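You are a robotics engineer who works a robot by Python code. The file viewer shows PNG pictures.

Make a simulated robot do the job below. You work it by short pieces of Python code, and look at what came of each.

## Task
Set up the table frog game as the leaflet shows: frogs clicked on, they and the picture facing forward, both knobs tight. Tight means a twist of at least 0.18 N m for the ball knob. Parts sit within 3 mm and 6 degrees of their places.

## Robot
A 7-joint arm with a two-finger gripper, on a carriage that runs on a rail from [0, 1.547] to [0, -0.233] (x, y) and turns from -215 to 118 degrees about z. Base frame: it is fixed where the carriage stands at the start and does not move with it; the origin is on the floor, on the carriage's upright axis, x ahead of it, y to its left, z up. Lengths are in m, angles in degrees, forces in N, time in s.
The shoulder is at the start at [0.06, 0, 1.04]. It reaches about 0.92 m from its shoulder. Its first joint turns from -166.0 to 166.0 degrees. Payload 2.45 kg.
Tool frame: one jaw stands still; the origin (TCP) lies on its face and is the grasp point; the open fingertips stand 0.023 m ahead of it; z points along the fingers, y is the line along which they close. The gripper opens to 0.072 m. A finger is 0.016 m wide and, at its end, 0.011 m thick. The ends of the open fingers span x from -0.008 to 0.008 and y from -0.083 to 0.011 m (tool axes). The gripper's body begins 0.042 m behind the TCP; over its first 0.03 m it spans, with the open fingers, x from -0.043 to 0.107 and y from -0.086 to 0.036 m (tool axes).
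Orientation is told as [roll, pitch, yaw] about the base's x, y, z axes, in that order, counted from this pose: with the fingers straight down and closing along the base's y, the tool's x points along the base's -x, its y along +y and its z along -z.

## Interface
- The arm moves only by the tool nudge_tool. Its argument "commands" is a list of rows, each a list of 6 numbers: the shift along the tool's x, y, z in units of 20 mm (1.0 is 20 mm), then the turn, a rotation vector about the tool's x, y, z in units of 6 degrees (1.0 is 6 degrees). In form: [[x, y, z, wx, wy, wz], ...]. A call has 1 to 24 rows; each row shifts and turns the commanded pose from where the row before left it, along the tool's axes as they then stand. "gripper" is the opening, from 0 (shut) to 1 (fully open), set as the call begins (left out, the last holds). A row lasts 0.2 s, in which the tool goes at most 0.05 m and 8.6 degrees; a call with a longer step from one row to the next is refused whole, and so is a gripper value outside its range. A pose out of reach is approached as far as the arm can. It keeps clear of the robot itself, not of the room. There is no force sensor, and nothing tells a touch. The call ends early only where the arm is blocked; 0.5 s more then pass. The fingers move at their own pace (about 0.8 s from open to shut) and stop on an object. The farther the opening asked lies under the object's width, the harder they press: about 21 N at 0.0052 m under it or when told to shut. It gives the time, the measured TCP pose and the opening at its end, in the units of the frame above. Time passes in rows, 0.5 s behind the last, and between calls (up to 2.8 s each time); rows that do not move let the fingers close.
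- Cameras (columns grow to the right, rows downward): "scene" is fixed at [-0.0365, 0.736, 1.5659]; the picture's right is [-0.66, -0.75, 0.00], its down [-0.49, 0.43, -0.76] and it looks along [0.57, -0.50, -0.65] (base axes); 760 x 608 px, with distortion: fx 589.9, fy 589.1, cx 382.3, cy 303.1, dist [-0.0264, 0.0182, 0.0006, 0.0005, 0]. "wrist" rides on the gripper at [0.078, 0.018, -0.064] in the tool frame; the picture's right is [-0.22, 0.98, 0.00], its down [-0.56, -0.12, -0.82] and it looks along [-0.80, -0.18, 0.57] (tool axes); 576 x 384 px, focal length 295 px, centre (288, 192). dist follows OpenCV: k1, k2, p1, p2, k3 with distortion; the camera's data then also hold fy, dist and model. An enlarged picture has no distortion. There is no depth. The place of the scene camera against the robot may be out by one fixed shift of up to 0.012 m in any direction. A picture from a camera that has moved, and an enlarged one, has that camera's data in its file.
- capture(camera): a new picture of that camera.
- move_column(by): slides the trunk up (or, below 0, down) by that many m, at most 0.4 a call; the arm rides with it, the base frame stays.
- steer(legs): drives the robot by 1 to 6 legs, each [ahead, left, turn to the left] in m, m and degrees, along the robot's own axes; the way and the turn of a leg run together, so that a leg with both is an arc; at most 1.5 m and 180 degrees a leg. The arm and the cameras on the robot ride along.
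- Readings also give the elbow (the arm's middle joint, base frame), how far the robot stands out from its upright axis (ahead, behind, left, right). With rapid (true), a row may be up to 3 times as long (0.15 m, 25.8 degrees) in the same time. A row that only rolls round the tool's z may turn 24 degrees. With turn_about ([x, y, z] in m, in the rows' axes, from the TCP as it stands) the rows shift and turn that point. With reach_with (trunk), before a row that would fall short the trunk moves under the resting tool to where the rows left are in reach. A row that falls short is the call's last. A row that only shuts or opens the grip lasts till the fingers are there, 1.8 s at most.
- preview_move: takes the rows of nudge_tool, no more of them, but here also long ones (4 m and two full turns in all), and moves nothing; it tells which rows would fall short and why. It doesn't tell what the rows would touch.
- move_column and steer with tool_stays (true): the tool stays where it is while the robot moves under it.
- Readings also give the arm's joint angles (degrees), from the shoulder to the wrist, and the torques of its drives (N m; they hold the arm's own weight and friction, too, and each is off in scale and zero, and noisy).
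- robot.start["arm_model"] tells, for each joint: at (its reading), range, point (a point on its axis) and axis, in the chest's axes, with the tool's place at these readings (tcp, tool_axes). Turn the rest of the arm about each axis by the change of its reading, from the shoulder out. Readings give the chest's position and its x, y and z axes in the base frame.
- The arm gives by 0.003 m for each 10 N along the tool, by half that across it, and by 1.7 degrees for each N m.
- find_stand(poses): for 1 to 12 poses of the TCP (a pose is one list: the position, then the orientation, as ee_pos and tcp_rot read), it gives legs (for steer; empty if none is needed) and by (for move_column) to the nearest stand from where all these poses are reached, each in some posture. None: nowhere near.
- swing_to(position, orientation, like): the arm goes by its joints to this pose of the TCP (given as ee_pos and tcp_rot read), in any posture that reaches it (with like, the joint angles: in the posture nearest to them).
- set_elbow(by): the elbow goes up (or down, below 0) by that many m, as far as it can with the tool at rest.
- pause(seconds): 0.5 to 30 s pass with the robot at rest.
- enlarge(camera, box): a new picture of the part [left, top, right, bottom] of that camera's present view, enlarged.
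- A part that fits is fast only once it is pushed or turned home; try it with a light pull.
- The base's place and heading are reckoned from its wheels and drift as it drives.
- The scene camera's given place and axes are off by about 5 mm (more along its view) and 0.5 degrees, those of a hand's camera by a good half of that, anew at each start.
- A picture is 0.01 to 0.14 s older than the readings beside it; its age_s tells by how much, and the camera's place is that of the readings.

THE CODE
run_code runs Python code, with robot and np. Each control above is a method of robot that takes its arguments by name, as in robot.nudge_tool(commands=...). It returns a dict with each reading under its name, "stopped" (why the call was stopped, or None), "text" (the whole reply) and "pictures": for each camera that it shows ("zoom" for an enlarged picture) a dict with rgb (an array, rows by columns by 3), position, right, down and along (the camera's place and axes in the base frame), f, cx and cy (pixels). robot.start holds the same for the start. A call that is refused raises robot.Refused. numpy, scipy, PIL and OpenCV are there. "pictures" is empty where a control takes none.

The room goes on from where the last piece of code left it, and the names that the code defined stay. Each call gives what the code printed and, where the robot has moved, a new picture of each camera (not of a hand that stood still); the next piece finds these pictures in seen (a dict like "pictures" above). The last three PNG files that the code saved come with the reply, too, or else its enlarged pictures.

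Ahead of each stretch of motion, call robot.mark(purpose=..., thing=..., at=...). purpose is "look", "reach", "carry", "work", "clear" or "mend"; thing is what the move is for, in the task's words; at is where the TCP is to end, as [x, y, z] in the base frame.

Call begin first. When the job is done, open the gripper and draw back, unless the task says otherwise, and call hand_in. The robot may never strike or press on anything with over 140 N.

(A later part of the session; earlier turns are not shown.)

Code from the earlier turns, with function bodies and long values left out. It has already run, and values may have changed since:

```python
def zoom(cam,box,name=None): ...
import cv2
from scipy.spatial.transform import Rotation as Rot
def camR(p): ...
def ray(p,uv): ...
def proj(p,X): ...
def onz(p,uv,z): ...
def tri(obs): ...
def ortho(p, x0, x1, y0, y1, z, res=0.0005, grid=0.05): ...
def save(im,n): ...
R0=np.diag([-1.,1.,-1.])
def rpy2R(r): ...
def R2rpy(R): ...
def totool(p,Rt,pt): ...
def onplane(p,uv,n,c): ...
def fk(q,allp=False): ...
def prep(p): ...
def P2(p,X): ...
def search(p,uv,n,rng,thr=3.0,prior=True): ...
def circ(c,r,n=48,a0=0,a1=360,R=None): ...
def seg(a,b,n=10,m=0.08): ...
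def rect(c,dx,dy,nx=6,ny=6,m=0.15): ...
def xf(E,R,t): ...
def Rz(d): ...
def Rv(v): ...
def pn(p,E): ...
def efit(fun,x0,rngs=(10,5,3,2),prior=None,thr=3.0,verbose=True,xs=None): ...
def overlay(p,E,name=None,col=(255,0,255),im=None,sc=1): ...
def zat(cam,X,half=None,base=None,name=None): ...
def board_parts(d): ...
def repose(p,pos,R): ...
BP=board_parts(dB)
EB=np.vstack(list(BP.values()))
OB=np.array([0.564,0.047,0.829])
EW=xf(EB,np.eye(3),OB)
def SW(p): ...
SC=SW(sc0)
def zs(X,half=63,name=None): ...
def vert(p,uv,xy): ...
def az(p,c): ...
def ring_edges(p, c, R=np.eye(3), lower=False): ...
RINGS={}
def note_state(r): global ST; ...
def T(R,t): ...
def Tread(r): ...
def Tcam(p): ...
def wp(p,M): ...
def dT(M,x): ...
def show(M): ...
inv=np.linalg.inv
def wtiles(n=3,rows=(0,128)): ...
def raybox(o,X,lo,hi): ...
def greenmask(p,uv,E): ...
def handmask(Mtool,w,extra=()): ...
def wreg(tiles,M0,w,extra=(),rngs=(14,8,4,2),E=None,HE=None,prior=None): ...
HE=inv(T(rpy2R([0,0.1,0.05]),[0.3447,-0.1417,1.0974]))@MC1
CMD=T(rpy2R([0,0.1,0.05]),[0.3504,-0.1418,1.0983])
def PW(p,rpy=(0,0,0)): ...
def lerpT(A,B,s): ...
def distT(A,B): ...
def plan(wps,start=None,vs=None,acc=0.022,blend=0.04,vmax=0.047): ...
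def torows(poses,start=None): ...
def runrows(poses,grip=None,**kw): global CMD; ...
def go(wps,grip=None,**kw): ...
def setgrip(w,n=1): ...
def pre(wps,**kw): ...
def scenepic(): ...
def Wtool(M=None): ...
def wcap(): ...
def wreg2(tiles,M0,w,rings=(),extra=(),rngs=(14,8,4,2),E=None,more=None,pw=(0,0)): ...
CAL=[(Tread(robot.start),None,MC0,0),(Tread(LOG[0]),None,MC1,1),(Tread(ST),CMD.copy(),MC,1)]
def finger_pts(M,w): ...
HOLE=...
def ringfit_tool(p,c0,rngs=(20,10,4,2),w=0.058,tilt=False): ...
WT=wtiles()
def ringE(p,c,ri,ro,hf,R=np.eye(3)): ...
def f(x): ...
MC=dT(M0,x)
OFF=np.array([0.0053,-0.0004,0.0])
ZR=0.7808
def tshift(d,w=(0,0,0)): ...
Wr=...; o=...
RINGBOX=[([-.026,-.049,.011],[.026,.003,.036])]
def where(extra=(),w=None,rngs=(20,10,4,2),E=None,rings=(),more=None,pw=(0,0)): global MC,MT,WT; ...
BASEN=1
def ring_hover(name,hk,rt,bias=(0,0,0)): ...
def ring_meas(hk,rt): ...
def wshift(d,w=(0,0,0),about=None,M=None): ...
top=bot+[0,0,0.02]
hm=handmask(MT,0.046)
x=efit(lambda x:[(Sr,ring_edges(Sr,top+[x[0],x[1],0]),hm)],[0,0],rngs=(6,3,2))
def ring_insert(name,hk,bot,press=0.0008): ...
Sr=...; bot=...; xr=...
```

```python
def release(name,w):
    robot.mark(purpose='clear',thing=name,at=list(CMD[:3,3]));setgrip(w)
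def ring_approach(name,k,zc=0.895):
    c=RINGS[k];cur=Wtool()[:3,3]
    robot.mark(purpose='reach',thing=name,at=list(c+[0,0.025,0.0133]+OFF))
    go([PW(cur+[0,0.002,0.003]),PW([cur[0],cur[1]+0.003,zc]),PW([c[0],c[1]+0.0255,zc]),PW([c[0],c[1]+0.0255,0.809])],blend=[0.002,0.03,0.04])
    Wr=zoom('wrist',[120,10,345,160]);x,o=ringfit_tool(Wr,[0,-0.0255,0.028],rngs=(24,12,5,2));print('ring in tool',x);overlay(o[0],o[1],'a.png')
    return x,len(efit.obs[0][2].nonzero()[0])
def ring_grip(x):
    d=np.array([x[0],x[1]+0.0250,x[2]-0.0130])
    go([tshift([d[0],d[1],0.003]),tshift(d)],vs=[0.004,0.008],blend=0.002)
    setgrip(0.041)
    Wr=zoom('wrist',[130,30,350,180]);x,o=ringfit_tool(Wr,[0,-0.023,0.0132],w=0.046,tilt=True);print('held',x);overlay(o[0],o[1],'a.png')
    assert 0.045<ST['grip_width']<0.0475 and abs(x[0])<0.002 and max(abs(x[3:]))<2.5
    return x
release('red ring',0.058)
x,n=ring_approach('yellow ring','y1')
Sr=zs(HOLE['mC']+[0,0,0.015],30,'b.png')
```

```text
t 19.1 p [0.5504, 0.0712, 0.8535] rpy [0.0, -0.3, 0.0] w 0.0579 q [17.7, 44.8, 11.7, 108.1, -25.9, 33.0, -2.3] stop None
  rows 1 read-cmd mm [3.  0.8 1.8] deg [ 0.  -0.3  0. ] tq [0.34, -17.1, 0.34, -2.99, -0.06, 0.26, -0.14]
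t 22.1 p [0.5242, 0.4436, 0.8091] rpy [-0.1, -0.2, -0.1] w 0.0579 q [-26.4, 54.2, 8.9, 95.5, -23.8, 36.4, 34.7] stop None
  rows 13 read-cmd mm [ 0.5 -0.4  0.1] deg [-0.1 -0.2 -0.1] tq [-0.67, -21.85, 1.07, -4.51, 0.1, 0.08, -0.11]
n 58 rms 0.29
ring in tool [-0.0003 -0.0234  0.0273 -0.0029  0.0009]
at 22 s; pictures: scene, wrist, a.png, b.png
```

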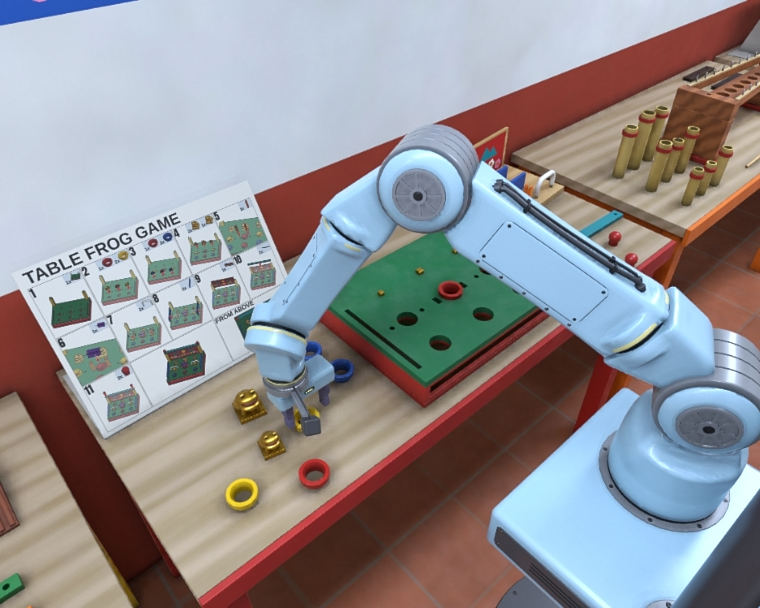

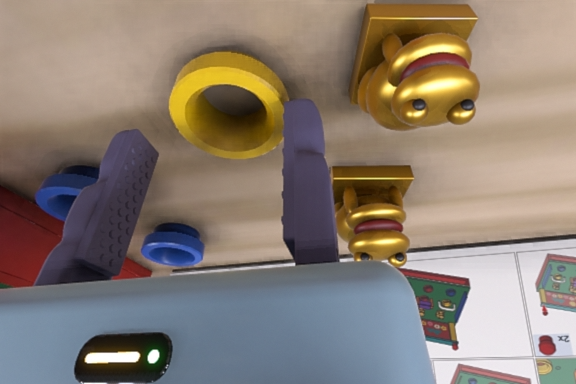

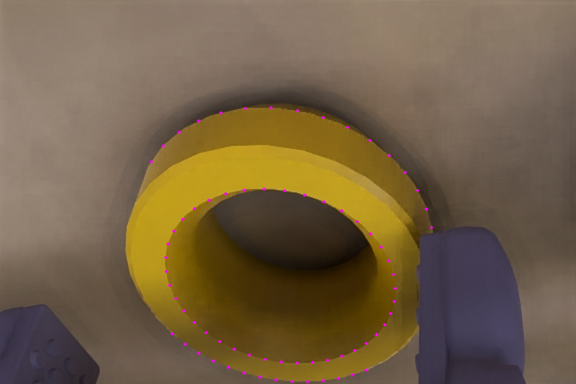

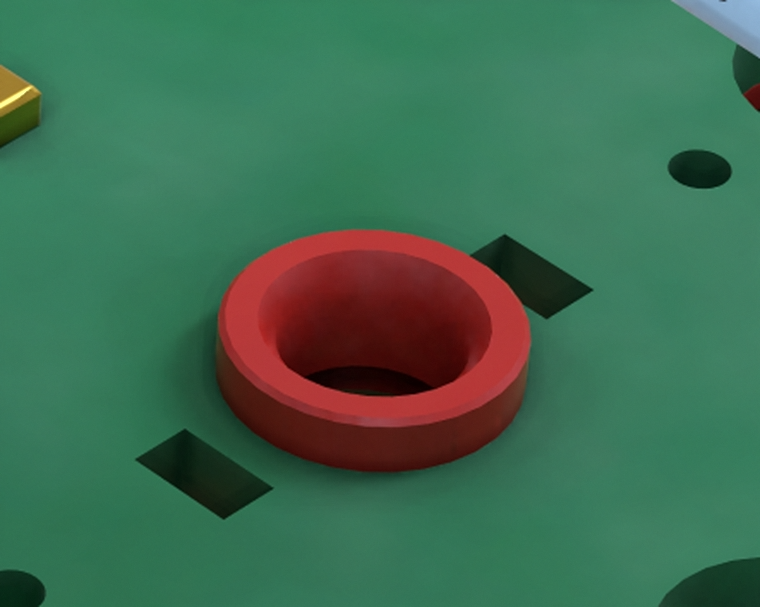

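```python
xy1=x.copy()
where(E=np.zeros((0,6)),rings=[RINGS[k] for k in('y1','b1','b2')],pw=(0,3))
WFa=wp(zoom('wrist',[320,0,520,134],'c.png'),MC);WFb=wp(zoom('wrist',[300,155,470,268]),MC)
xr=ring_grip(xy1)
xr,bot=ring_hover('yellow ring','mR',xr[:3],bias=(-0.001,0,0))
```

```text
n 88 rms 0.28
tool W [518.16 442.39 807.93  -0.12  -0.11   0.03] cmd [518.41 444.43 809.     0.     0.     0.  ] read [518.9 444.  809.1  -0.1  -0.2  -0.1] sd [0.04 0.03 0.06 0.02 0.02 0.01]
t 23.2 p [0.524, 0.4442, 0.7949] rpy [-0.1, -0.3, 0.0] w 0.0579 q [-26.7, 55.8, 8.6, 94.8, -23.6, 35.3, 35.2] stop None
  rows 3 read-cmd mm [ 0.  -1.4  0.2] deg [-0.1 -0.3 -0. ] tq [-0.87, -21.0, 0.93, -4.46, 0.1, 0.07, -0.05]
t 24.3 p [0.524, 0.4442, 0.7946] rpy [-0.1, -0.3, 0.0] w 0.0467 q [-26.7, 55.8, 8.6, 94.8, -23.6, 35.2, 35.2] stop None
  rows 1 read-cmd mm [ 0.  -1.4 -0.1] deg [-0.1 -0.3 -0. ] tq [-0.87, -21.48, 1.07, -4.7, 0.08, 0.21, -0.09]
n 47 rms 0.20
held [ 0.0003 -0.0232  0.0139 -0.1092  0.1106]
t 27.9 p [0.5499, -0.0435, 0.8678] rpy [-0.1, -0.3, 0.0] w 0.0467 q [30.0, 45.8, 12.2, 101.3, -25.9, 39.7, -18.7] stop None
  rows 16 read-cmd mm [ 1.3  1.7 -0.1] deg [-0.1 -0.3 -0. ] tq [-1.02, -20.42, 1.13, -5.27, 0.0, -0.05, -0.07]
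n 65 rms 0.17
tool W [544.44 -44.2  867.11  -0.06  -0.15   0.16] cmd [543.27 -44.8  867.88   0.     0.     0.  ] read [544.6 -43.1 867.8  -0.1  -0.3   0. ] sd [0.03 0.05 0.03 0.01 0.01 0.02]
n 48 rms 0.22
ring in tool [ 0.0003 -0.0232  0.0138 -0.1527  0.1601] bottom - hole mm [0.25 0.63 4.3 ] axis [ 0.0001 -0.0016  1.    ]
at 28 s; pictures: scene, wrist, c.png, a.png
```

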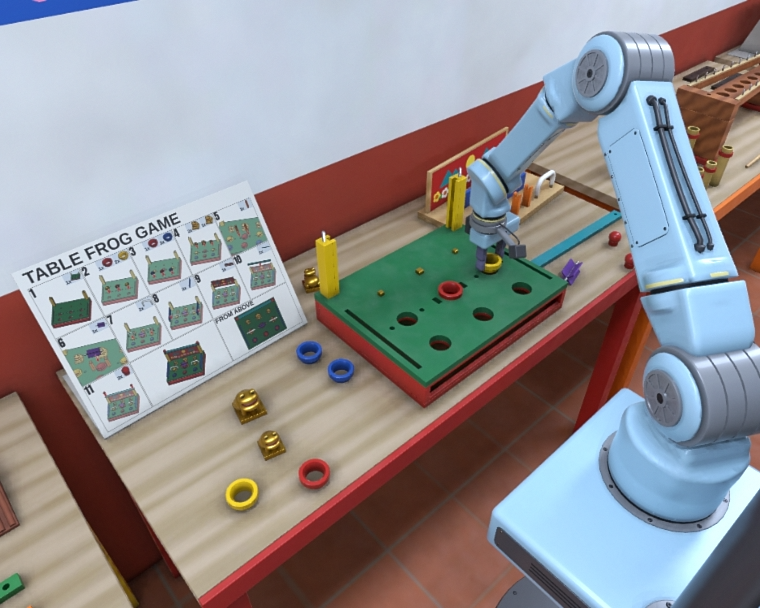

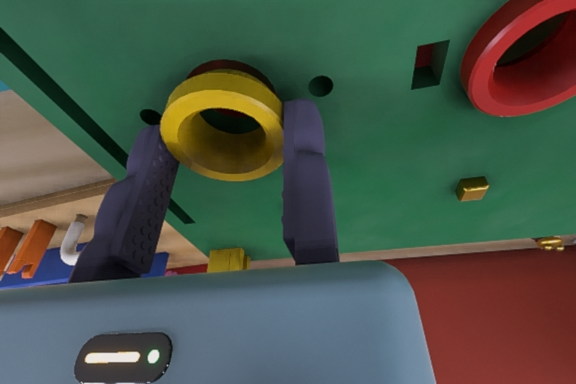

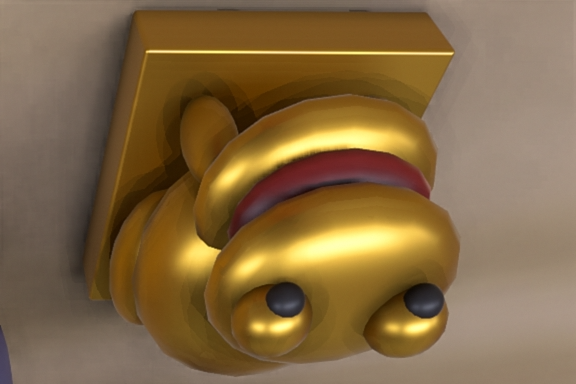

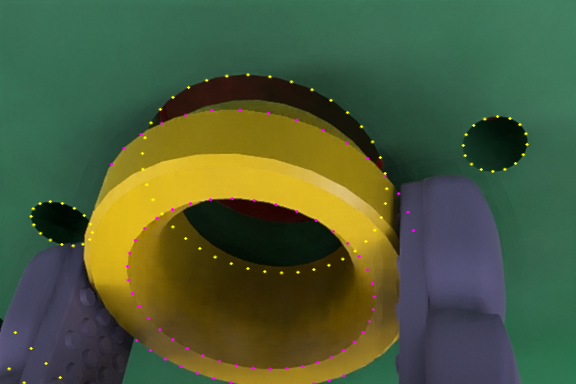

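```python
def ring_finish(name,hk):
    global xr,bot
    assert np.abs((bot-HOLE[hk])[:2]).max()<0.004 and 0.002<(bot-HOLE[hk])[2]<0.008
    xr,bot=ring_insert(name,hk,bot)
    assert (bot-HOLE[hk])[2]<-0.009
    release(name,0.058)
def ring_fetch(name,k,hk):
    global xr,bot
    x,n=ring_approach(name,k)
    assert n>40 and abs(x[0])<0.004 and abs(x[1]+0.0255)<0.004 and abs(x[2]-0.028)<0.003
    xr=ring_grip(x)
    xr,bot=ring_hover(name,hk,xr[:3],bias=(-0.001,0,0))
ring_finish('yellow ring','mR')
ring_fetch('yellow ring','y2','mL')
```

```text
t 29.1 p [0.5493, -0.0441, 0.8524] rpy [-0.1, -0.3, 0.0] w 0.0467 q [29.8, 47.3, 11.7, 101.3, -25.8, 37.9, -18.0] stop None
  rows 4 read-cmd mm [ 1.   1.7 -0.4] deg [-0.1 -0.3 -0. ] tq [0.42, -19.2, -0.17, -4.15, -0.17, 0.07, -0.11]
n 49 rms 0.16
tool W [543.83 -45.49 853.03  -0.07  -0.15   0.13] cmd [543.02 -45.43 852.78   0.     0.     0.  ] read [544.  -43.7 852.4  -0.1  -0.3   0. ] sd [0.03 0.06 0.05 0.02 0.03 0.04]
n 48 rms 0.25
ring in tool [ 0.0002 -0.0232  0.0139 -0.0792  0.0883] bottom - hole mm [-0.3  -0.68 -9.83] axis [-0.0012 -0.0002  1.    ]
t 29.7 p [0.5493, -0.0437, 0.8519] rpy [0.0, -0.3, 0.1] w 0.0575 q [29.8, 47.4, 11.8, 101.4, -25.8, 37.8, -18.0] stop None
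  rows 1 read-cmd mm [ 1.   2.1 -0.9] deg [ 0.  -0.3  0.1] tq [0.59, -19.26, 0.69, -5.09, -0.08, 0.03, -0.15]
t 33.9 p [0.4725, 0.6011, 0.8096] rpy [-0.1, -0.3, 0.0] w 0.0575 q [-43.3, 60.1, 7.5, 79.2, -22.8, 48.1, 42.1] stop None
  rows 19 read-cmd mm [0.5 3.3 0.6] deg [-0.1 -0.3 -0. ] tq [-0.44, -23.55, 1.04, -5.46, 0.13, 0.09, -0.05]
n 65 rms 0.30
ring in tool [ 0.0008 -0.0274  0.0282 -0.002   0.0038]
t 34.8 p [0.4719, 0.5965, 0.7945] rpy [-0.1, -0.2, 0.0] w 0.0575 q [-43.2, 61.3, 7.3, 79.9, -22.5, 45.9, 42.9] stop None
  rows 3 read-cmd mm [0.7 1.2 0.7] deg [-0.1 -0.2 -0. ] tq [-0.8, -23.05, 0.84, -5.71, 0.08, 0.13, -0.12]
t 35.9 p [0.4721, 0.5966, 0.7944] rpy [-0.1, -0.3, 0.0] w 0.0467 q [-43.2, 61.3, 7.3, 79.9, -22.5, 45.9, 42.9] stop None
  rows 1 read-cmd mm [0.9 1.3 0.6] deg [-0.1 -0.3 -0. ] tq [-0.77, -23.07, 0.97, -5.6, 0.07, 0.26, -0.11]
n 42 rms 0.28
held [-0.0007 -0.0232  0.0121 -0.1024  0.0912]
t 39.4 p [0.5486, 0.1845, 0.8688] rpy [-0.1, -0.3, 0.0] w 0.0467 q [2.7, 42.4, 9.4, 109.4, -22.0, 33.5, 7.5] stop None
  rows 15 read-cmd mm [ 1.  -0.3  2.7] deg [-0.1 -0.3 -0. ] tq [-1.23, -19.0, 0.8, -4.47, 0.04, 0.16, -0.08]
n 72 rms 0.17
tool W [542.46 183.99 866.88  -0.06  -0.19   0.12] cmd [542.26 185.16 866.06   0.     0.     0.  ] read [543.3 184.9 868.8  -0.1  -0.3   0. ] sd [0.05 0.07 0.07 0.02 0.03 0.01]
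n 42 rms 0.29
ring in tool [-0.0007 -0.0231  0.012  -0.1008  0.1976] bottom - hole mm [-0.74 -1.15  5.88] axis [ 0.0002 -0.0007  1.    ]
at 39 s; pictures: scene, wrist, a.png
```

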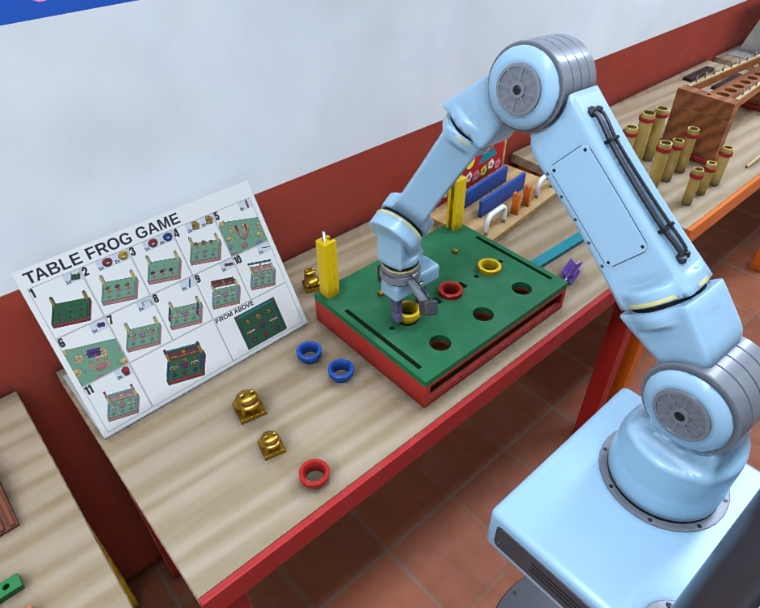

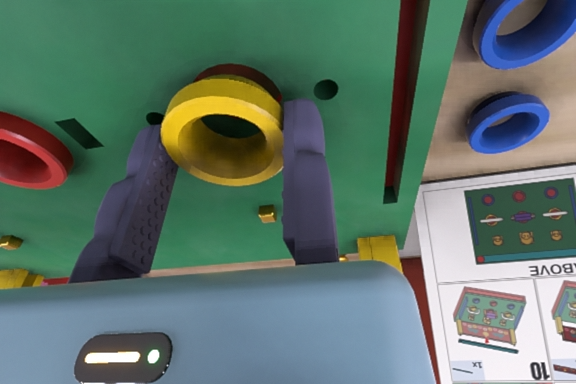

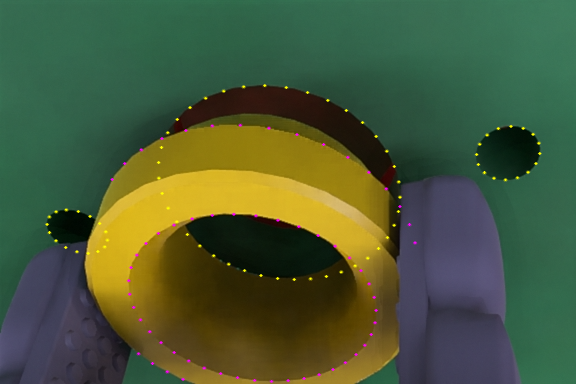

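```python
def ring_finish(name,hk):
    global xr,bot
    assert np.abs((bot-HOLE[hk])[:2]).max()<0.004 and 0.002<(bot-HOLE[hk])[2]<0.008
    xr,bot=ring_insert(name,hk,bot,press=0.0006-max(0,0.013-xr[2]))
    assert (bot-HOLE[hk])[2]<-0.008
    release(name,0.058)
    Wr=zoom('wrist',[130,30,350,180]);x,o=ringfit_tool(Wr,xr[:3],w=0.058,tilt=True)
    print('released: top z',(MT[:3,:3]@x[:3]+MT[:3,3]-HOLE[hk])*1000,x[3:])
ring_finish('yellow ring','mL')
ring_fetch('red ring','r2','fC')
```

```text
t 40.5 p [0.5481, 0.1876, 0.8524] rpy [-0.1, -0.2, 0.0] w 0.0467 q [3.3, 44.4, 10.4, 109.0, -24.1, 32.3, 10.0] stop None
  rows 4 read-cmd mm [-0.2  1.7  1.8] deg [-0.1 -0.2 -0. ] tq [-0.06, -16.91, 0.77, -4.89, -0.01, -0.45, -0.17]
n 70 rms 0.17
tool W [543.67 185.89 852.52  -0.02  -0.12   0.15] cmd [543.   186.3  850.56   0.     0.     0.  ] read [542.8 188.  852.4  -0.1  -0.2   0. ] sd [0.07 0.06 0.1  0.02 0.06 0.02]
n 42 rms 0.26
ring in tool [-0.0008 -0.0232  0.0121 -0.1195  0.131 ] bottom - hole mm [ 0.52  0.75 -8.54] axis [ 0.0001 -0.0017  1.    ]
t 41.1 p [0.5508, 0.1864, 0.8538] rpy [0.0, 0.0, 0.1] w 0.0579 q [3.3, 44.4, 10.5, 108.9, -24.1, 32.5, 9.9] stop None
  rows 1 read-cmd mm [2.5 0.5 3.2] deg [0.  0.  0.1] tq [-1.15, -17.06, 0.72, -3.71, 0.02, -0.19, -0.05]
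n 51 rms 0.22
released: top z [-0.1532  0.1368 10.251 ] [-0.0424 -0.0698]
t 44.0 p [0.4302, 0.4957, 0.8087] rpy [0.0, 0.0, 0.1] w 0.0579 q [-39.0, 50.6, 5.8, 104.9, -18.4, 29.0, 45.3] stop None
  rows 12 read-cmd mm [ 1.4 -0.3 -0.3] deg [0.  0.  0.1] tq [-0.74, -20.38, 0.7, -4.18, 0.05, 0.34, -0.14]
n 67 rms 0.30
ring in tool [ 0.001  -0.0251  0.0277 -0.0014  0.0019]
t 44.9 p [0.429, 0.4974, 0.7936] rpy [0.0, 0.0, 0.1] w 0.0579 q [-39.4, 52.2, 5.4, 104.8, -18.0, 27.1, 46.0] stop None
  rows 3 read-cmd mm [ 1.3  1.6 -0.7] deg [0.  0.  0.1] tq [-0.95, -20.47, 0.42, -3.95, 0.12, 0.14, -0.06]
t 46.1 p [0.4275, 0.4962, 0.7954] rpy [0.0, 0.0, 0.1] w 0.0467 q [-39.4, 52.1, 5.4, 104.8, -18.0, 27.2, 46.0] stop None
  rows 1 read-cmd mm [-0.2  0.4  1.1] deg [0.  0.  0.1] tq [-0.71, -20.2, 0.64, -3.74, 0.11, 0.12, -0.1]
n 47 rms 0.27
held [-0.0006 -0.0233  0.0141 -0.0681 -0.034 ]
t 49.6 p [0.4625, 0.0713, 0.8679] rpy [0.0, -0.1, 0.1] w 0.0467 q [18.2, 36.5, 9.0, 125.3, -22.1, 22.1, -1.0] stop None
  rows 15 read-cmd mm [-0.2  1.4 -0.2] deg [ 0.  -0.1  0.1] tq [-1.25, -16.15, 0.57, -3.39, 0.07, -0.04, -0.07]
n 162 rms 0.20
tool W [456.81  70.26 867.92  -0.01  -0.04   0.16] cmd [457.35  70.29 868.06   0.     0.     0.  ] read [457.2  71.7 867.9   0.   -0.1   0.1] sd [0.01 0.02 0.03 0.   0.01 0.01]
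n 49 rms 0.22
ring in tool [-0.0006 -0.0233  0.014  -0.0489  0.0283] bottom - hole mm [-1.5   0.    4.92] axis [-0.0002 -0.0007  1.    ]
at 50 s; pictures: scene, wrist, a.png
```

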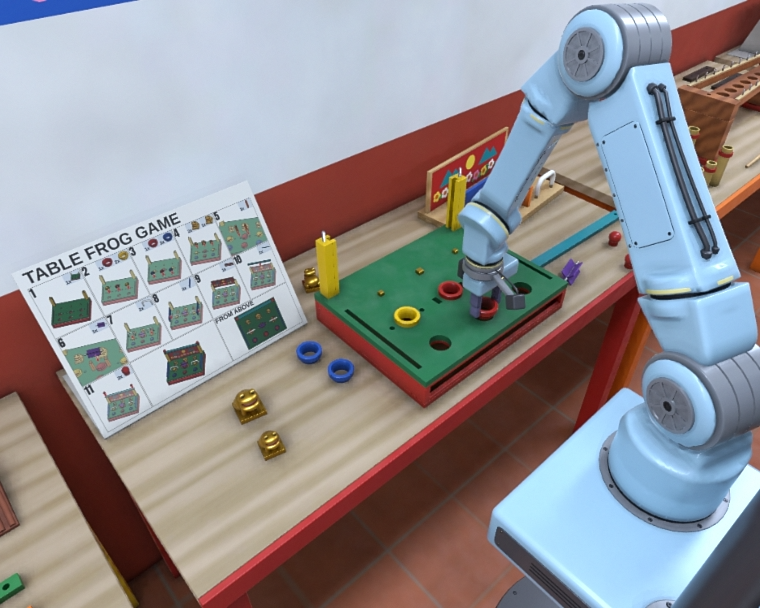

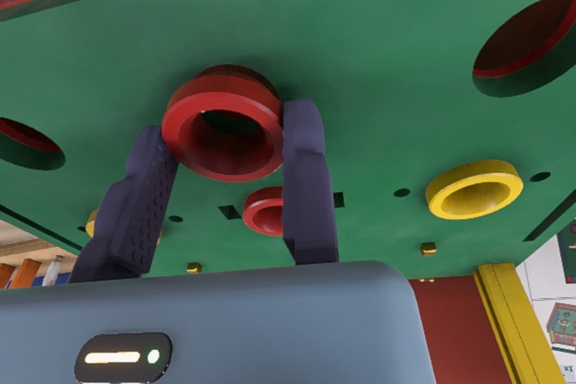

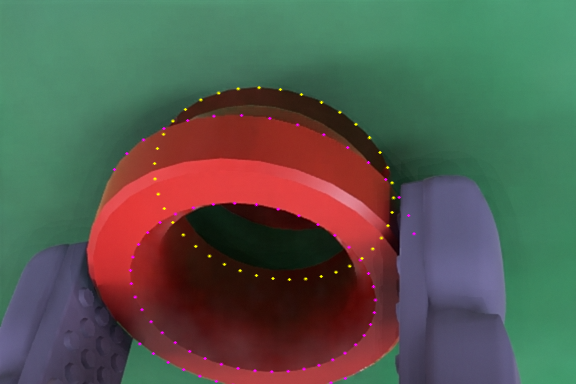

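```python
ring_finish('red ring','fC')
def ring_fetch(name,k,hk):
    global xr,bot
    x,n=ring_approach(name,k)
    assert n>40 and abs(x[0])<0.004 and abs(x[1]+0.0255)<0.004 and abs(x[2]-0.028)<0.003
    xr=ring_grip(x)
    xr,bot=ring_hover(name,hk,xr[:3])
ring_fetch('blue ring','b1','fR')
```

```text
t 50.5 p [0.4624, 0.0704, 0.8588] rpy [-0.5, 0.1, -0.2] w 0.0474 q [16.9, 38.1, 7.6, 125.0, -22.1, 20.6, 0.3] stop None
  rows 4 read-cmd mm [-1.8  0.5  6.3] deg [-0.5  0.1 -0.2] tq [-0.91, -12.74, 0.65, -4.92, -0.08, -1.49, -0.22]
n 143 rms 0.19
tool W [457.6   70.1  857.07  -0.41   0.13  -0.15] cmd [458.86  70.29 852.54   0.     0.     0.  ] read [457.1  70.8 858.8  -0.5   0.1  -0.2] sd [0.01 0.03 0.03 0.   0.01 0.01]
n 34 rms 0.49
ring in tool [ 0.0012 -0.0228  0.0125 -0.1885 -8.7271] bottom - hole mm [ 0.27  0.12 -4.02] axis [-0.1494  0.0042  0.9888]
Traceback (most recent call last):
  File "code36", line 2, in <module>
    ring_finish('red ring','fC')
    ~~~~~~~~~~~^^^^^^^^^^^^^^^^^
  File "code35", line 6, in ring_finish
    assert (bot-HOLE[hk])[2]<-0.008
           ^^^^^^^^^^^^^^^^^^^^^^^^
AssertionError
at 51 s; pictures: scene, wrist, a.png
```

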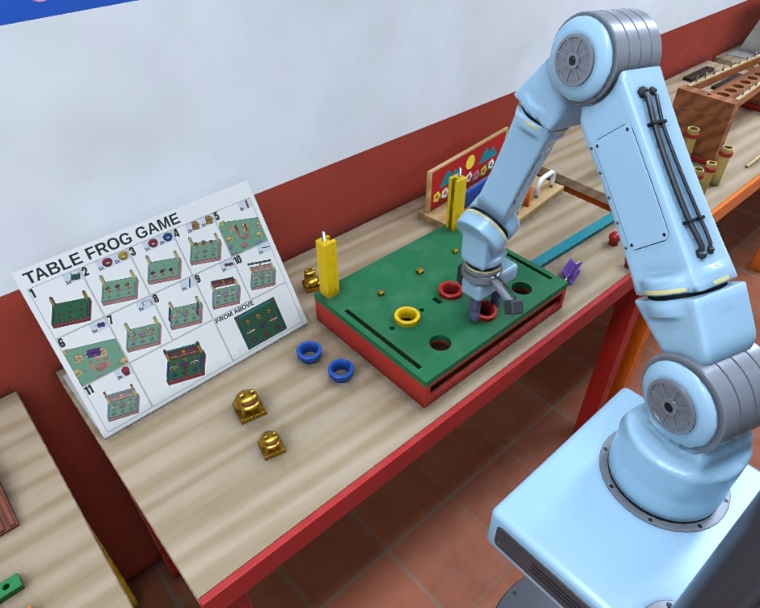

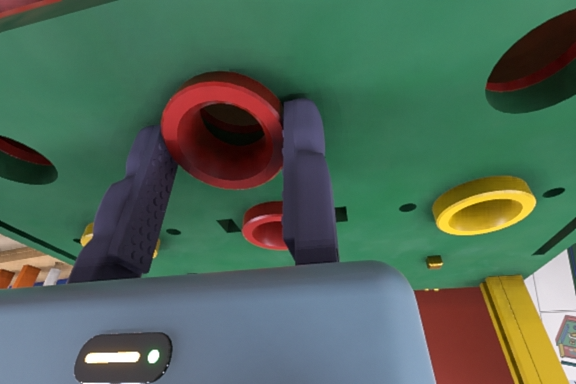

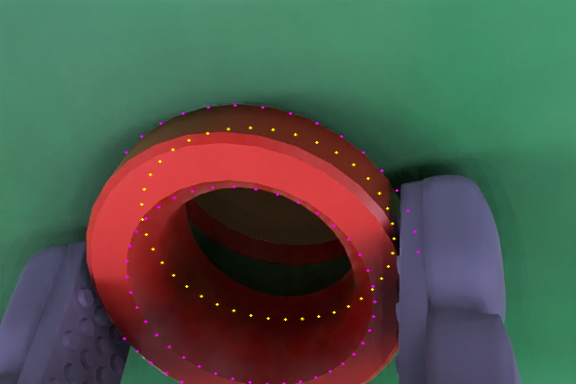

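```python
Sr=zs(HOLE['fC']+[0,0,0.01],25);Wr=wp(zoom('wrist',[130,40,350,200]),MC)
hm=handmask(MT,0.047)
def f(x):
    R=Rv([x[3],x[4],0]);return [(p,ring_edges(p,x[:3],R),hm) for p in(Sr,Wr)]
top=MT[:3,:3]@xr[:3]+MT[:3,3]
x=efit(f,np.r_[top,0,-9],rngs=(12,6,3,2));print(x,efit.sd)
Rr=Rv([x[3],x[4],0]);top=x[:3];bot=top-Rr[:,2]*0.02;print((bot-HOLE['fC'])*1000)
overlay(Sr,f(x)[0][1],'a.png');overlay(Wr,f(x)[1][1],'b.png')
def boardcheck():
    ps=[SW(zoom('scene',b)) for b in([290,205,416,305],[400,205,526,305],[330,290,456,390],[450,250,576,350])]
    def f(x): return [(p,xf(EB,Rz(x[2]),OB+[x[0],x[1],0]),greenmask) for p in ps]
    x=efit(f,[0,0,0],rngs=(8,4,2));print('board shift mm/deg',x*[1000,1000,1]);return x
boardcheck()
```

```text
n 86 rms 0.35
[  0.4566   0.0467   0.8439  -0.2982 -11.6911] [0.     0.     0.     0.0746 0.0753]
[ 1.6671 -0.4181 -4.6771]
n 376 rms 0.17
board shift mm/deg [ 0.0212 -0.0427 -0.0317]
at 51 s; pictures: a.png, b.png
```

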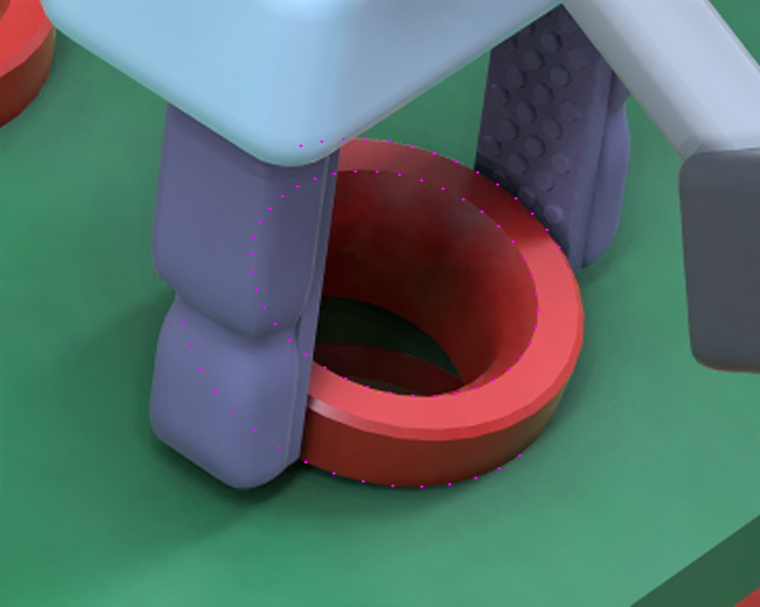

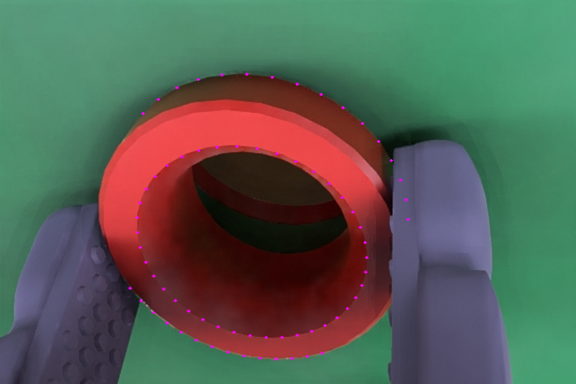

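```python
Tr_tool=inv(MT)@T(Rr,top)
h=HOLE['fC']
des=T(np.eye(3),h+[0,0,0.022])@inv(Tr_tool);des[:3,3]+=OFF
print(show(des),show(CMD))
robot.mark(purpose='mend',thing='red ring',at=list(des[:3,3]))
go([wshift([-0.001,0,0.011]),des],vs=[0.008,0.03],blend=0.004)
def ring_meas2(hk,Tr_tool):
    global Sr,Wr
    where(RINGBOX)
    Tr=MT@Tr_tool
    Sr=zs(HOLE[hk]+[0,0,0.01],25);Wr=wp(zoom('wrist',[130,40,350,200]),MC);hm=handmask(MT,0.047)
    def f(x):
        R=Rv([x[3],x[4],0]);return [(p,ring_edges(p,x[:3],R),hm) for p in(Sr,Wr)]
    a=Tr[:3,2]
    x=efit(f,np.r_[Tr[:3,3],-np.degrees(a[1]),np.degrees(a[0])],rngs=(12,6,3,2))
    R=Rv([x[3],x[4],0]);bot=x[:3]-R[:,2]*0.02;print('bottom-hole',(bot-HOLE[hk])*1000,'tilt',x[3:])
    overlay(Sr,f(x)[0][1],'a.png');overlay(Wr,f(x)[1][1],'b.png')
    return inv(MT)@T(R,x[:3]),bot
Tr_tool,bot=ring_meas2('fC',Tr_tool)
```

```text
[467.95  69.94 863.81  -0.14  11.82  -0.12] [464.16  69.89 852.54   0.     0.     0.  ]
t 51.9 p [0.4688, 0.0715, 0.865] rpy [-0.1, 11.7, -0.2] w 0.0468 q [18.3, 40.5, 10.8, 117.0, -26.2, 41.3, -6.0] stop None
  rows 5 read-cmd mm [0.9 1.6 1.2] deg [ 0.04 -0.12 -0.09] tq [-1.09, -17.95, 0.69, -3.57, 0.03, 0.26, -0.01]
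n 82 rms 0.21
tool W [462.87  70.4  863.54  -0.09  11.8   -0.23] cmd [462.65  70.34 863.81  -0.14  11.82  -0.12] read [463.5  71.9 865.   -0.1  11.7  -0.2] sd [0.03 0.03 0.03 0.01 0.01 0.01]
n 98 rms 0.38
bottom-hole [0.0796 0.2234 1.8951] tilt [-0.0596  0.0112]
at 52 s; pictures: scene, wrist, a.png, b.png
```

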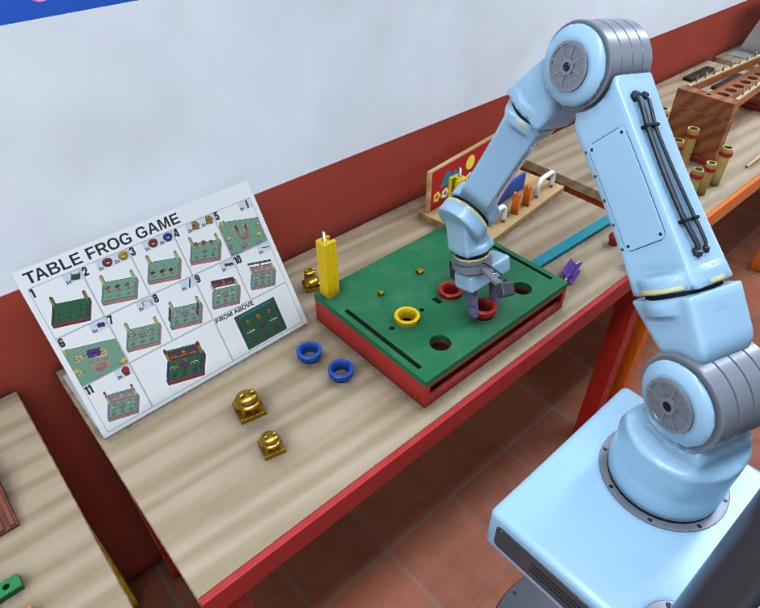

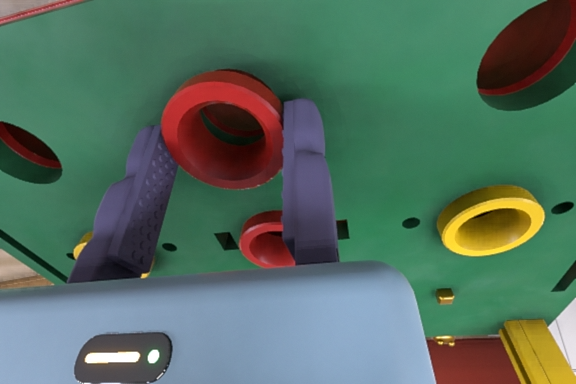

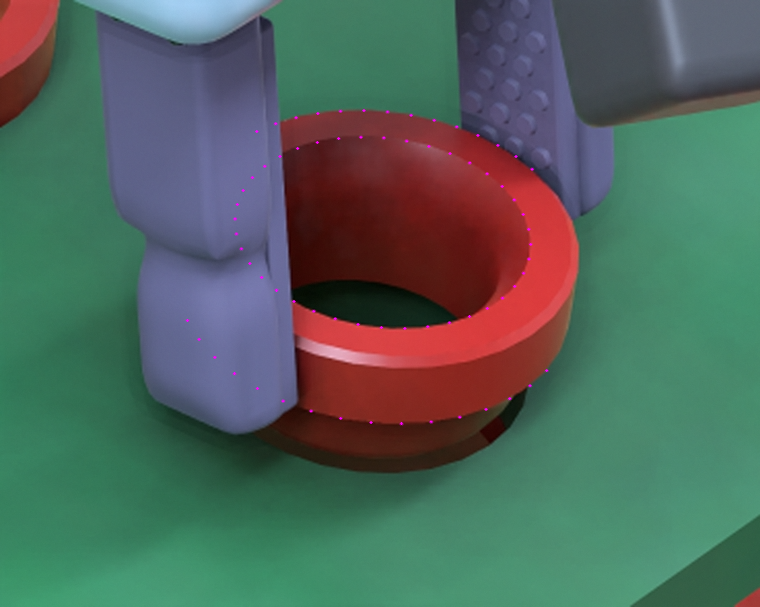

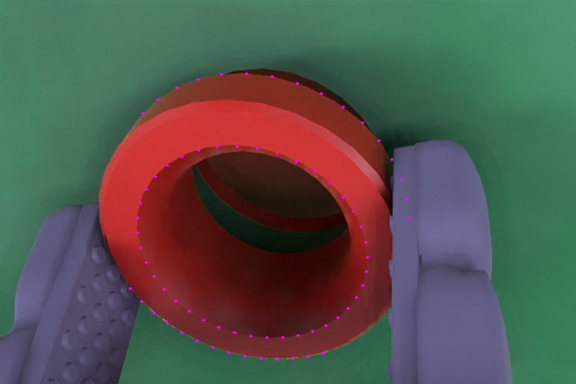

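```python
robot.mark(purpose='work',thing='red ring',at=list(wshift([0,0,-0.0098])[:3,3]))
go([wshift([0,-0.0001,-0.0098])],vs=[0.004])
Tr_tool,bot=ring_meas2('fC',Tr_tool)
if bot[2]-h[2]<-0.006:
    release('red ring',0.058)
    _,bot=ring_meas2('fC',Tr_tool)
```

```text
t 53.0 p [0.4695, 0.0719, 0.8553] rpy [-0.1, 11.7, -0.3] w 0.0468 q [18.0, 41.8, 10.4, 116.9, -26.2, 39.9, -5.3] stop None
  rows 3 read-cmd mm [1.6 2.1 1.3] deg [ 0.04 -0.12 -0.19] tq [-1.09, -18.32, 1.1, -3.46, 0.12, 0.22, -0.02]
n 39 rms 0.49
tool W [461.59  67.93 854.07   0.77   9.9    0.62] cmd [462.65  70.24 854.01  -0.14  11.82  -0.12] read [464.2  72.3 855.3  -0.1  11.7  -0.3] sd [0.14 0.19 0.13 0.04 0.07 0.04]
n 54 rms 0.50
bottom-hole [ 1.7381 -1.6777 -9.608 ] tilt [ 4.4206 -3.538 ]
t 53.7 p [0.4693, 0.0722, 0.8555] rpy [-0.1, 11.6, -0.3] w 0.0578 q [18.0, 41.8, 10.4, 117.0, -26.1, 39.8, -5.3] stop None
  rows 1 read-cmd mm [1.4 2.4 1.5] deg [ 0.04 -0.22 -0.19] tq [-0.6, -18.0, 0.94, -3.65, 0.05, 0.41, -0.08]
n 39 rms 0.49
tool W [461.44  68.33 854.32   0.75   9.83   0.6 ] cmd [462.65  70.24 854.01  -0.14  11.82  -0.12] read [464.   72.6 855.5  -0.1  11.6  -0.3] sd [0.15 0.2  0.13 0.04 0.07 0.04]
n 64 rms 0.56
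bottom-hole [ 0.5086 -0.9732 -9.956 ] tilt [ 4.5346 -2.2704]
at 54 s; pictures: scene, wrist, a.png, b.png
```

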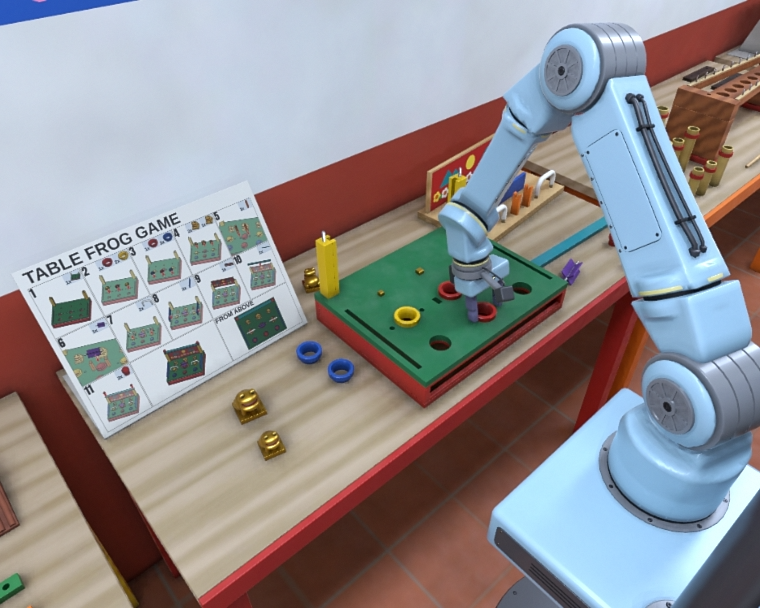

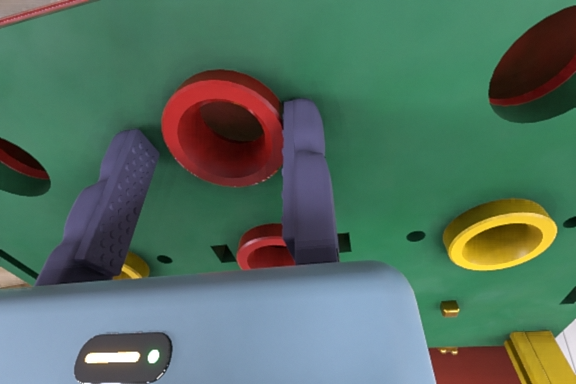

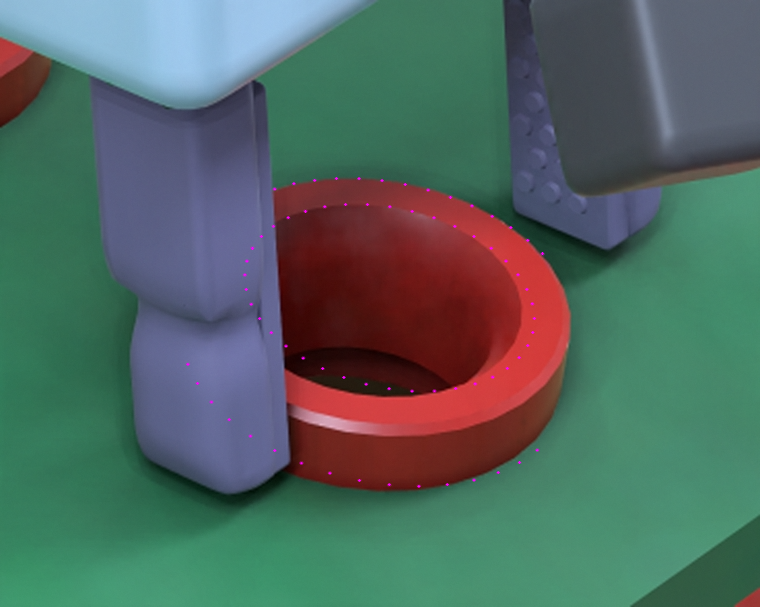

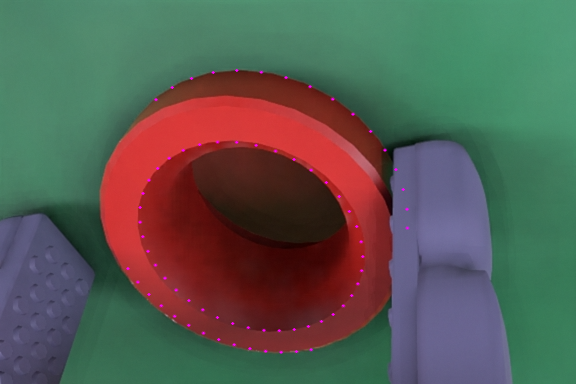

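```python
MODEL={k:xf(v,np.eye(3),OB) for k,v in BP.items()}
OCC={'postL':([0.684,0.208,0.829],[0.719,0.242,0.975]),'postR':([0.684,-0.148,0.829],[0.719,-0.114,0.975])}
LRINGS={}
def seat_ring(hk,name=None):
    h=HOLE[hk];p=zs(h+[0,0,0.01],25)
    x=efit(lambda x:[(p,ring_edges(p,np.r_[x[:2],h[2]+0.010],Rv([x[2],x[3],0])))],np.r_[h[:2],0,0],rngs=(14,8,4,2),verbose=False)
    print(hk,'off mm',((x[:2]-h[:2])*1000).round(2),'tilt',x[2:].round(1),'n',efit.obs[0][2].sum())
    MODEL.pop(hk,None);OCC[hk]=(h+[-.023,-.023,0],h+[.023,.023,.0105]);LRINGS[hk]=np.r_[x[:2],h[2]+0.010]
    if name: overlay(p,ring_edges(p,LRINGS[hk]),name)
for k in('mC','mL','mR'): seat_ring(k)
seat_ring('fC','a.png')
def occmask(p,E,skip=()):
    ok=np.ones(len(E),bool)
    for k,(lo,hi) in OCC.items():
        if k not in skip: ok&=~raybox(np.array(p['position']),E[:,:3]+[0,0,0.0003],lo,hi)
    return ok
def where(extra=(),rings=(),more=None,board=True,M0=None,quiet=False,lr=True):
    global WT,MC,MT,WFULL
    WFULL=wcap();WT=wtiles();w=ST['grip_width']
    if M0 is None: M0=T(Tread(ST)[:3,:3],0.6*Wtool()[:3,3]+0.4*Wtool(Tread(ST))[:3,3])
    Ew=np.vstack(list(MODEL.values()));q0=wp(WFULL,M0@HE);hm=handmask(M0,w,extra)
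    L=[ring_edges(q0,c) for c in rings]+([more] if more is not None else [])
    if lr and board:
        for k,c in LRINGS.items():
            e=ring_edges(q0,c)[:54];L.append(e[occmask(q0,e,(k,))])
    Ew=Ew[occmask(q0,Ew)&hm(q0,None,Ew)];Lw=np.vstack(L) if L else np.zeros((0,6));Lw=Lw[hm(q0,None,Lw)]
    def mk(pics):
        def f(x):
            M=dT(M0,x)@HE;o=[]
            for p in pics:
                q=wp(p,M)
                if board: o.append((q,Ew,greenmask))
                if len(Lw): o.append((q,Lw))
            return o
        return f
    x=efit(mk([WFULL]),np.zeros(6),rngs=(9,6,3),prior=lambda x:np.r_[x[:3]*200,x[3:]*15],verbose=False)
    x=efit(mk(WT),x,rngs=(6,3,2),prior=lambda x:np.r_[x[:3]*50,x[3:]*2],verbose=not quiet)
    MT=dT(M0,x);MC=MT@HE
    print('tool W',show(MT),'true-cmd',((MT[:3,3]-Wtool()[:3,3])*1000).round(2),np.degrees(Rot.from_matrix(MT[:3,:3]@CMD[:3,:3].T).as_rotvec()).round(2),'sd',(efit.sd*[1e3,1e3,1e3,1,1,1]).round(2))
    where.E=np.vstack([Ew,Lw]) if board else Lw
    CAL.append((Tread(ST),CMD.copy(),MC,BASEN));return MT
where(RINGBOX);overlay(wp(WFULL,MC),where.E,'b.png',sc=2)
```

```text
mC off mm [ 0.09 -0.62] tilt [ 0.  -0.1] n 48
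mL off mm [0.83 0.  ] tilt [-0.1 -0.1] n 69
mR off mm [0.45 1.76] tilt [0.1 4.2] n 14
fC off mm [ 0.54 -0.73] tilt [-0. -0.] n 50
n 73 rms 0.33
tool W [463.    70.28 853.79  -0.1   11.75  -0.27] true-cmd [ 0.36  0.04 -0.23] [ 0.04 -0.08 -0.16] sd [0.01 0.03 0.02 0.02 0.03 0.01]
at 54 s; pictures: a.png, b.png
```

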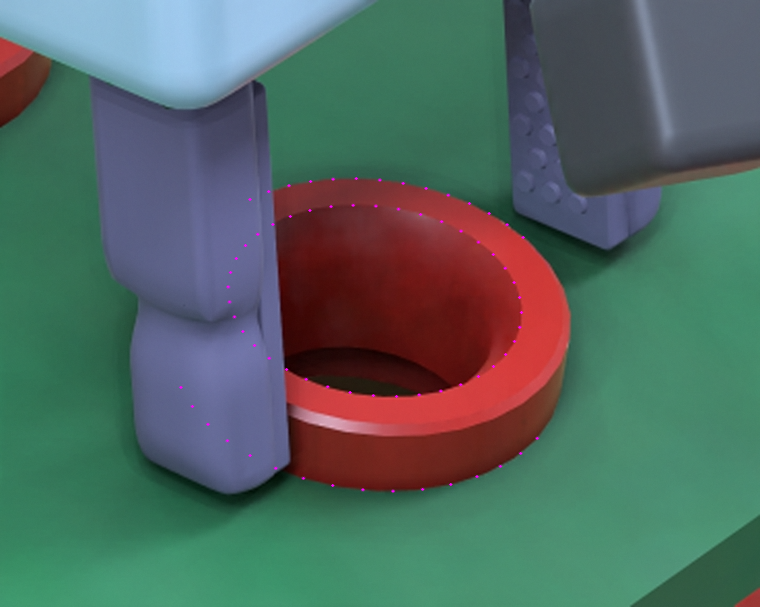

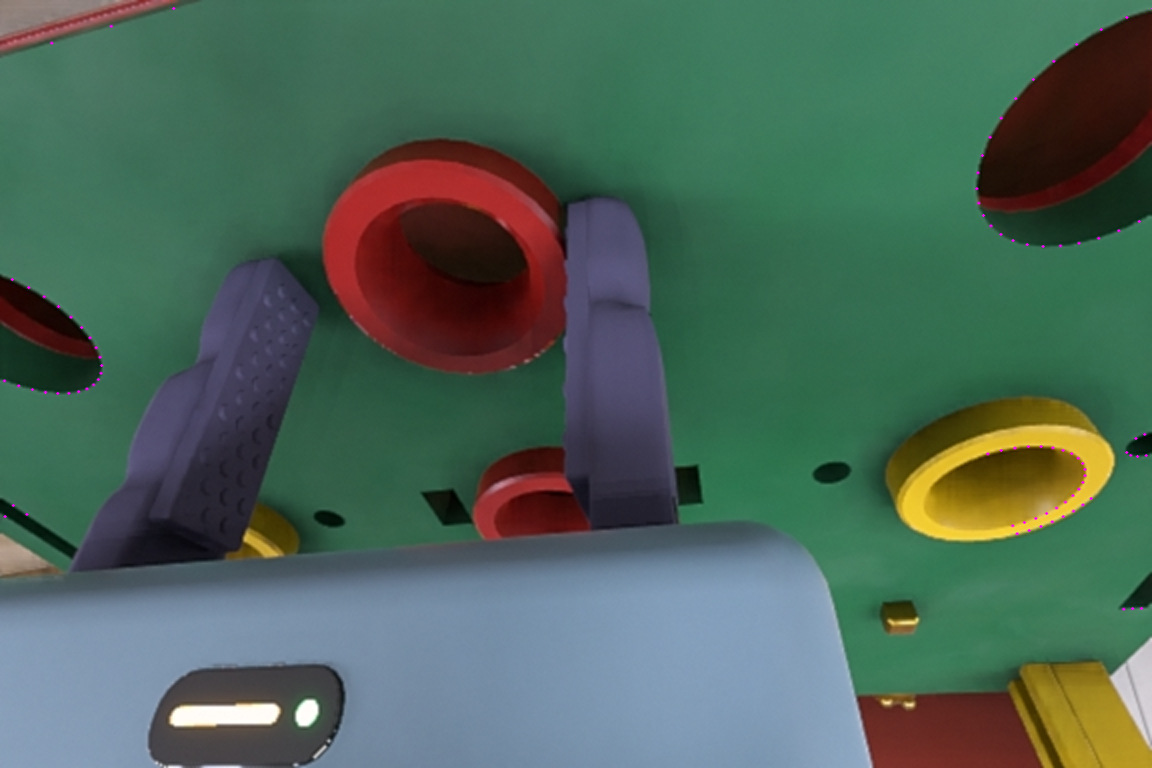

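```python
from matplotlib.path import Path as MPath
```

```text
Traceback (most recent call last):
  File "code41", line 2, in <module>
    from matplotlib.path import Path as MPath
ModuleNotFoundError: No module named 'matplotlib'
at 54 s; pictures: none, as the robot has not moved
```

```python
BODYPOLY=np.array([[-50,288],[0,284],[385,255],[410,268],[420,290],[440,384],[440,600],[-50,600]],np.float32)
WTOOL=wp(wcap(),HE)
def handmask(Mtool,w,extra=()):
    Mi=inv(Mtool)
    def m(p,uv,E):
        o=Mi[:3,:3]@p['position']+Mi[:3,3];X=E[:,:3]@Mi[:3,:3].T+Mi[:3,3]
        h=raybox(o,X,[-.0095,-.001,0.0],[.0095,.015,.025])|raybox(o,X,[-.0095,-.001,-.05],[.0095,.020,.0])|raybox(o,X,[-.0095,-w-.015,0],[.0095,-w+.001,.025])|raybox(o,X,[-.0095,-w-.021,-.05],[.0095,-w+.001,0.0])
        if np.linalg.norm(o-HE[:3,3])<0.02:
            u=P2(WTOOL,X);h|=np.array([cv2.pointPolygonTest(BODYPOLY,(float(a),float(b)),False)>=0 for a,b in np.clip(u,-1e4,1e4)],bool)
        else:
            h|=raybox(o,X,[-.028,-.088,-.12],[.028,.038,-.04])|raybox(o,X,[.062,0.0,-.095],[.108,.04,-.045])|raybox(o,X,[0.02,0.005,-.10],[.08,.03,-.065])|raybox(o,X,[-.04,-.04,-.25],[.04,.04,-.07])
        for lo,hi in extra: h|=raybox(o,X,lo,hi)
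        return ~h
    return m
def ring_hover(name,hk,rt,gap=0.0035):
    h=HOLE[hk];cur=Wtool()[:3,3];tg=h+[rt[0],-rt[1],rt[2]+0.020+gap]
    robot.mark(purpose='carry',thing=name,at=list(tg-[0,0,0.010+gap]+OFF))
    zc=0.905
    go([PW([cur[0],cur[1],zc]),PW([tg[0],tg[1],zc]),PW(tg+[0,0,0.008]),PW(tg)],blend=[0.03,0.025,0.002],vs=[None,None,None,0.008])
    return ring_meas(hk,rt)
def ring_approach(name,k,zc=0.895):
    c=RINGS[k];cur=Wtool()[:3,3]
    robot.mark(purpose='reach',thing=name,at=list(c+[0,0.025,0.0133]+OFF))
    go([wshift([0,0.002,0.003]),lerpT(wshift([0,0.003,zc-cur[2]]),PW([cur[0],cur[1]+0.003,zc]),0.3),PW([c[0],c[1]+0.0255,zc]),PW([c[0],c[1]+0.0255,0.809])],blend=[0.002,0.03,0.04])
    Wr=zoom('wrist',[120,10,345,160]);x,o=ringfit_tool(Wr,[0,-0.0255,0.028],rngs=(24,12,5,2));print('ring in tool',x);overlay(o[0],o[1],'a.png')
    return x,len(efit.obs[0][2].nonzero()[0])
x,n=ring_approach('blue ring','b1')
seat_ring('mR');seat_ring('fC')
assert n>40 and abs(x[0])<0.004 and abs(x[1]+0.0255)<0.004 and abs(x[2]-0.028)<0.003
xr=ring_grip(x)
xr,bot=ring_hover('blue ring','fR',xr[:3])
```

```text
t 56.3 p [0.569, 0.3322, 0.8108] rpy [-0.1, -0.2, -0.2] w 0.0578 q [-13.5, 53.3, 9.2, 97.4, -24.1, 35.2, 23.2] stop None
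  rows 11 read-cmd mm [-2.1  2.1  1.8] deg [-0.1 -0.2 -0.2] tq [-0.92, -21.55, 1.04, -4.39, 0.12, 0.05, -0.06]
n 53 rms 0.26
ring in tool [-0.0024 -0.0266  0.029  -0.0017  0.0022]
mR off mm [-0.04 -0.77] tilt [-0.1 -0.1] n 69
fC off mm [ 0.62 -0.71] tilt [-0.1 -0. ] n 68
t 57.3 p [0.5744, 0.3311, 0.7929] rpy [-0.1, -0.2, -0.2] w 0.0578 q [-13.6, 55.5, 8.8, 96.1, -24.0, 34.0, 23.4] stop None
  rows 3 read-cmd mm [ 0.9  2.5 -0.1] deg [-0.1 -0.2 -0.2] tq [-1.01, -21.74, 0.87, -4.61, 0.1, 0.08, -0.06]
t 58.5 p [0.5743, 0.3309, 0.7942] rpy [-0.1, -0.2, -0.2] w 0.0457 q [-13.5, 55.4, 8.8, 96.2, -24.0, 34.1, 23.4] stop None
  rows 1 read-cmd mm [0.8 2.3 1.2] deg [-0.1 -0.2 -0.2] tq [-0.8, -21.42, 1.34, -4.6, 0.06, 0.15, -0.1]
n 59 rms 0.28
held [ 0.0022 -0.0226  0.0128 -0.0197  0.0455]
Traceback (most recent call last):
  File "code42", line 31, in <module>
    xr=ring_grip(x)
  File "code32", line 15, in ring_grip
    assert 0.045<ST['grip_width']<0.0475 and abs(x[0])<0.002 and max(abs(x[3:]))<2.5
           ^^^^^^^^^^^^^^^^^^^^^^^^^^^^^^^^^^^^^^^^^^^^^^^^^^^^^^^^^^^^^^^^^^^^^^^^^
AssertionError
at 59 s; pictures: scene, wrist, a.png
```

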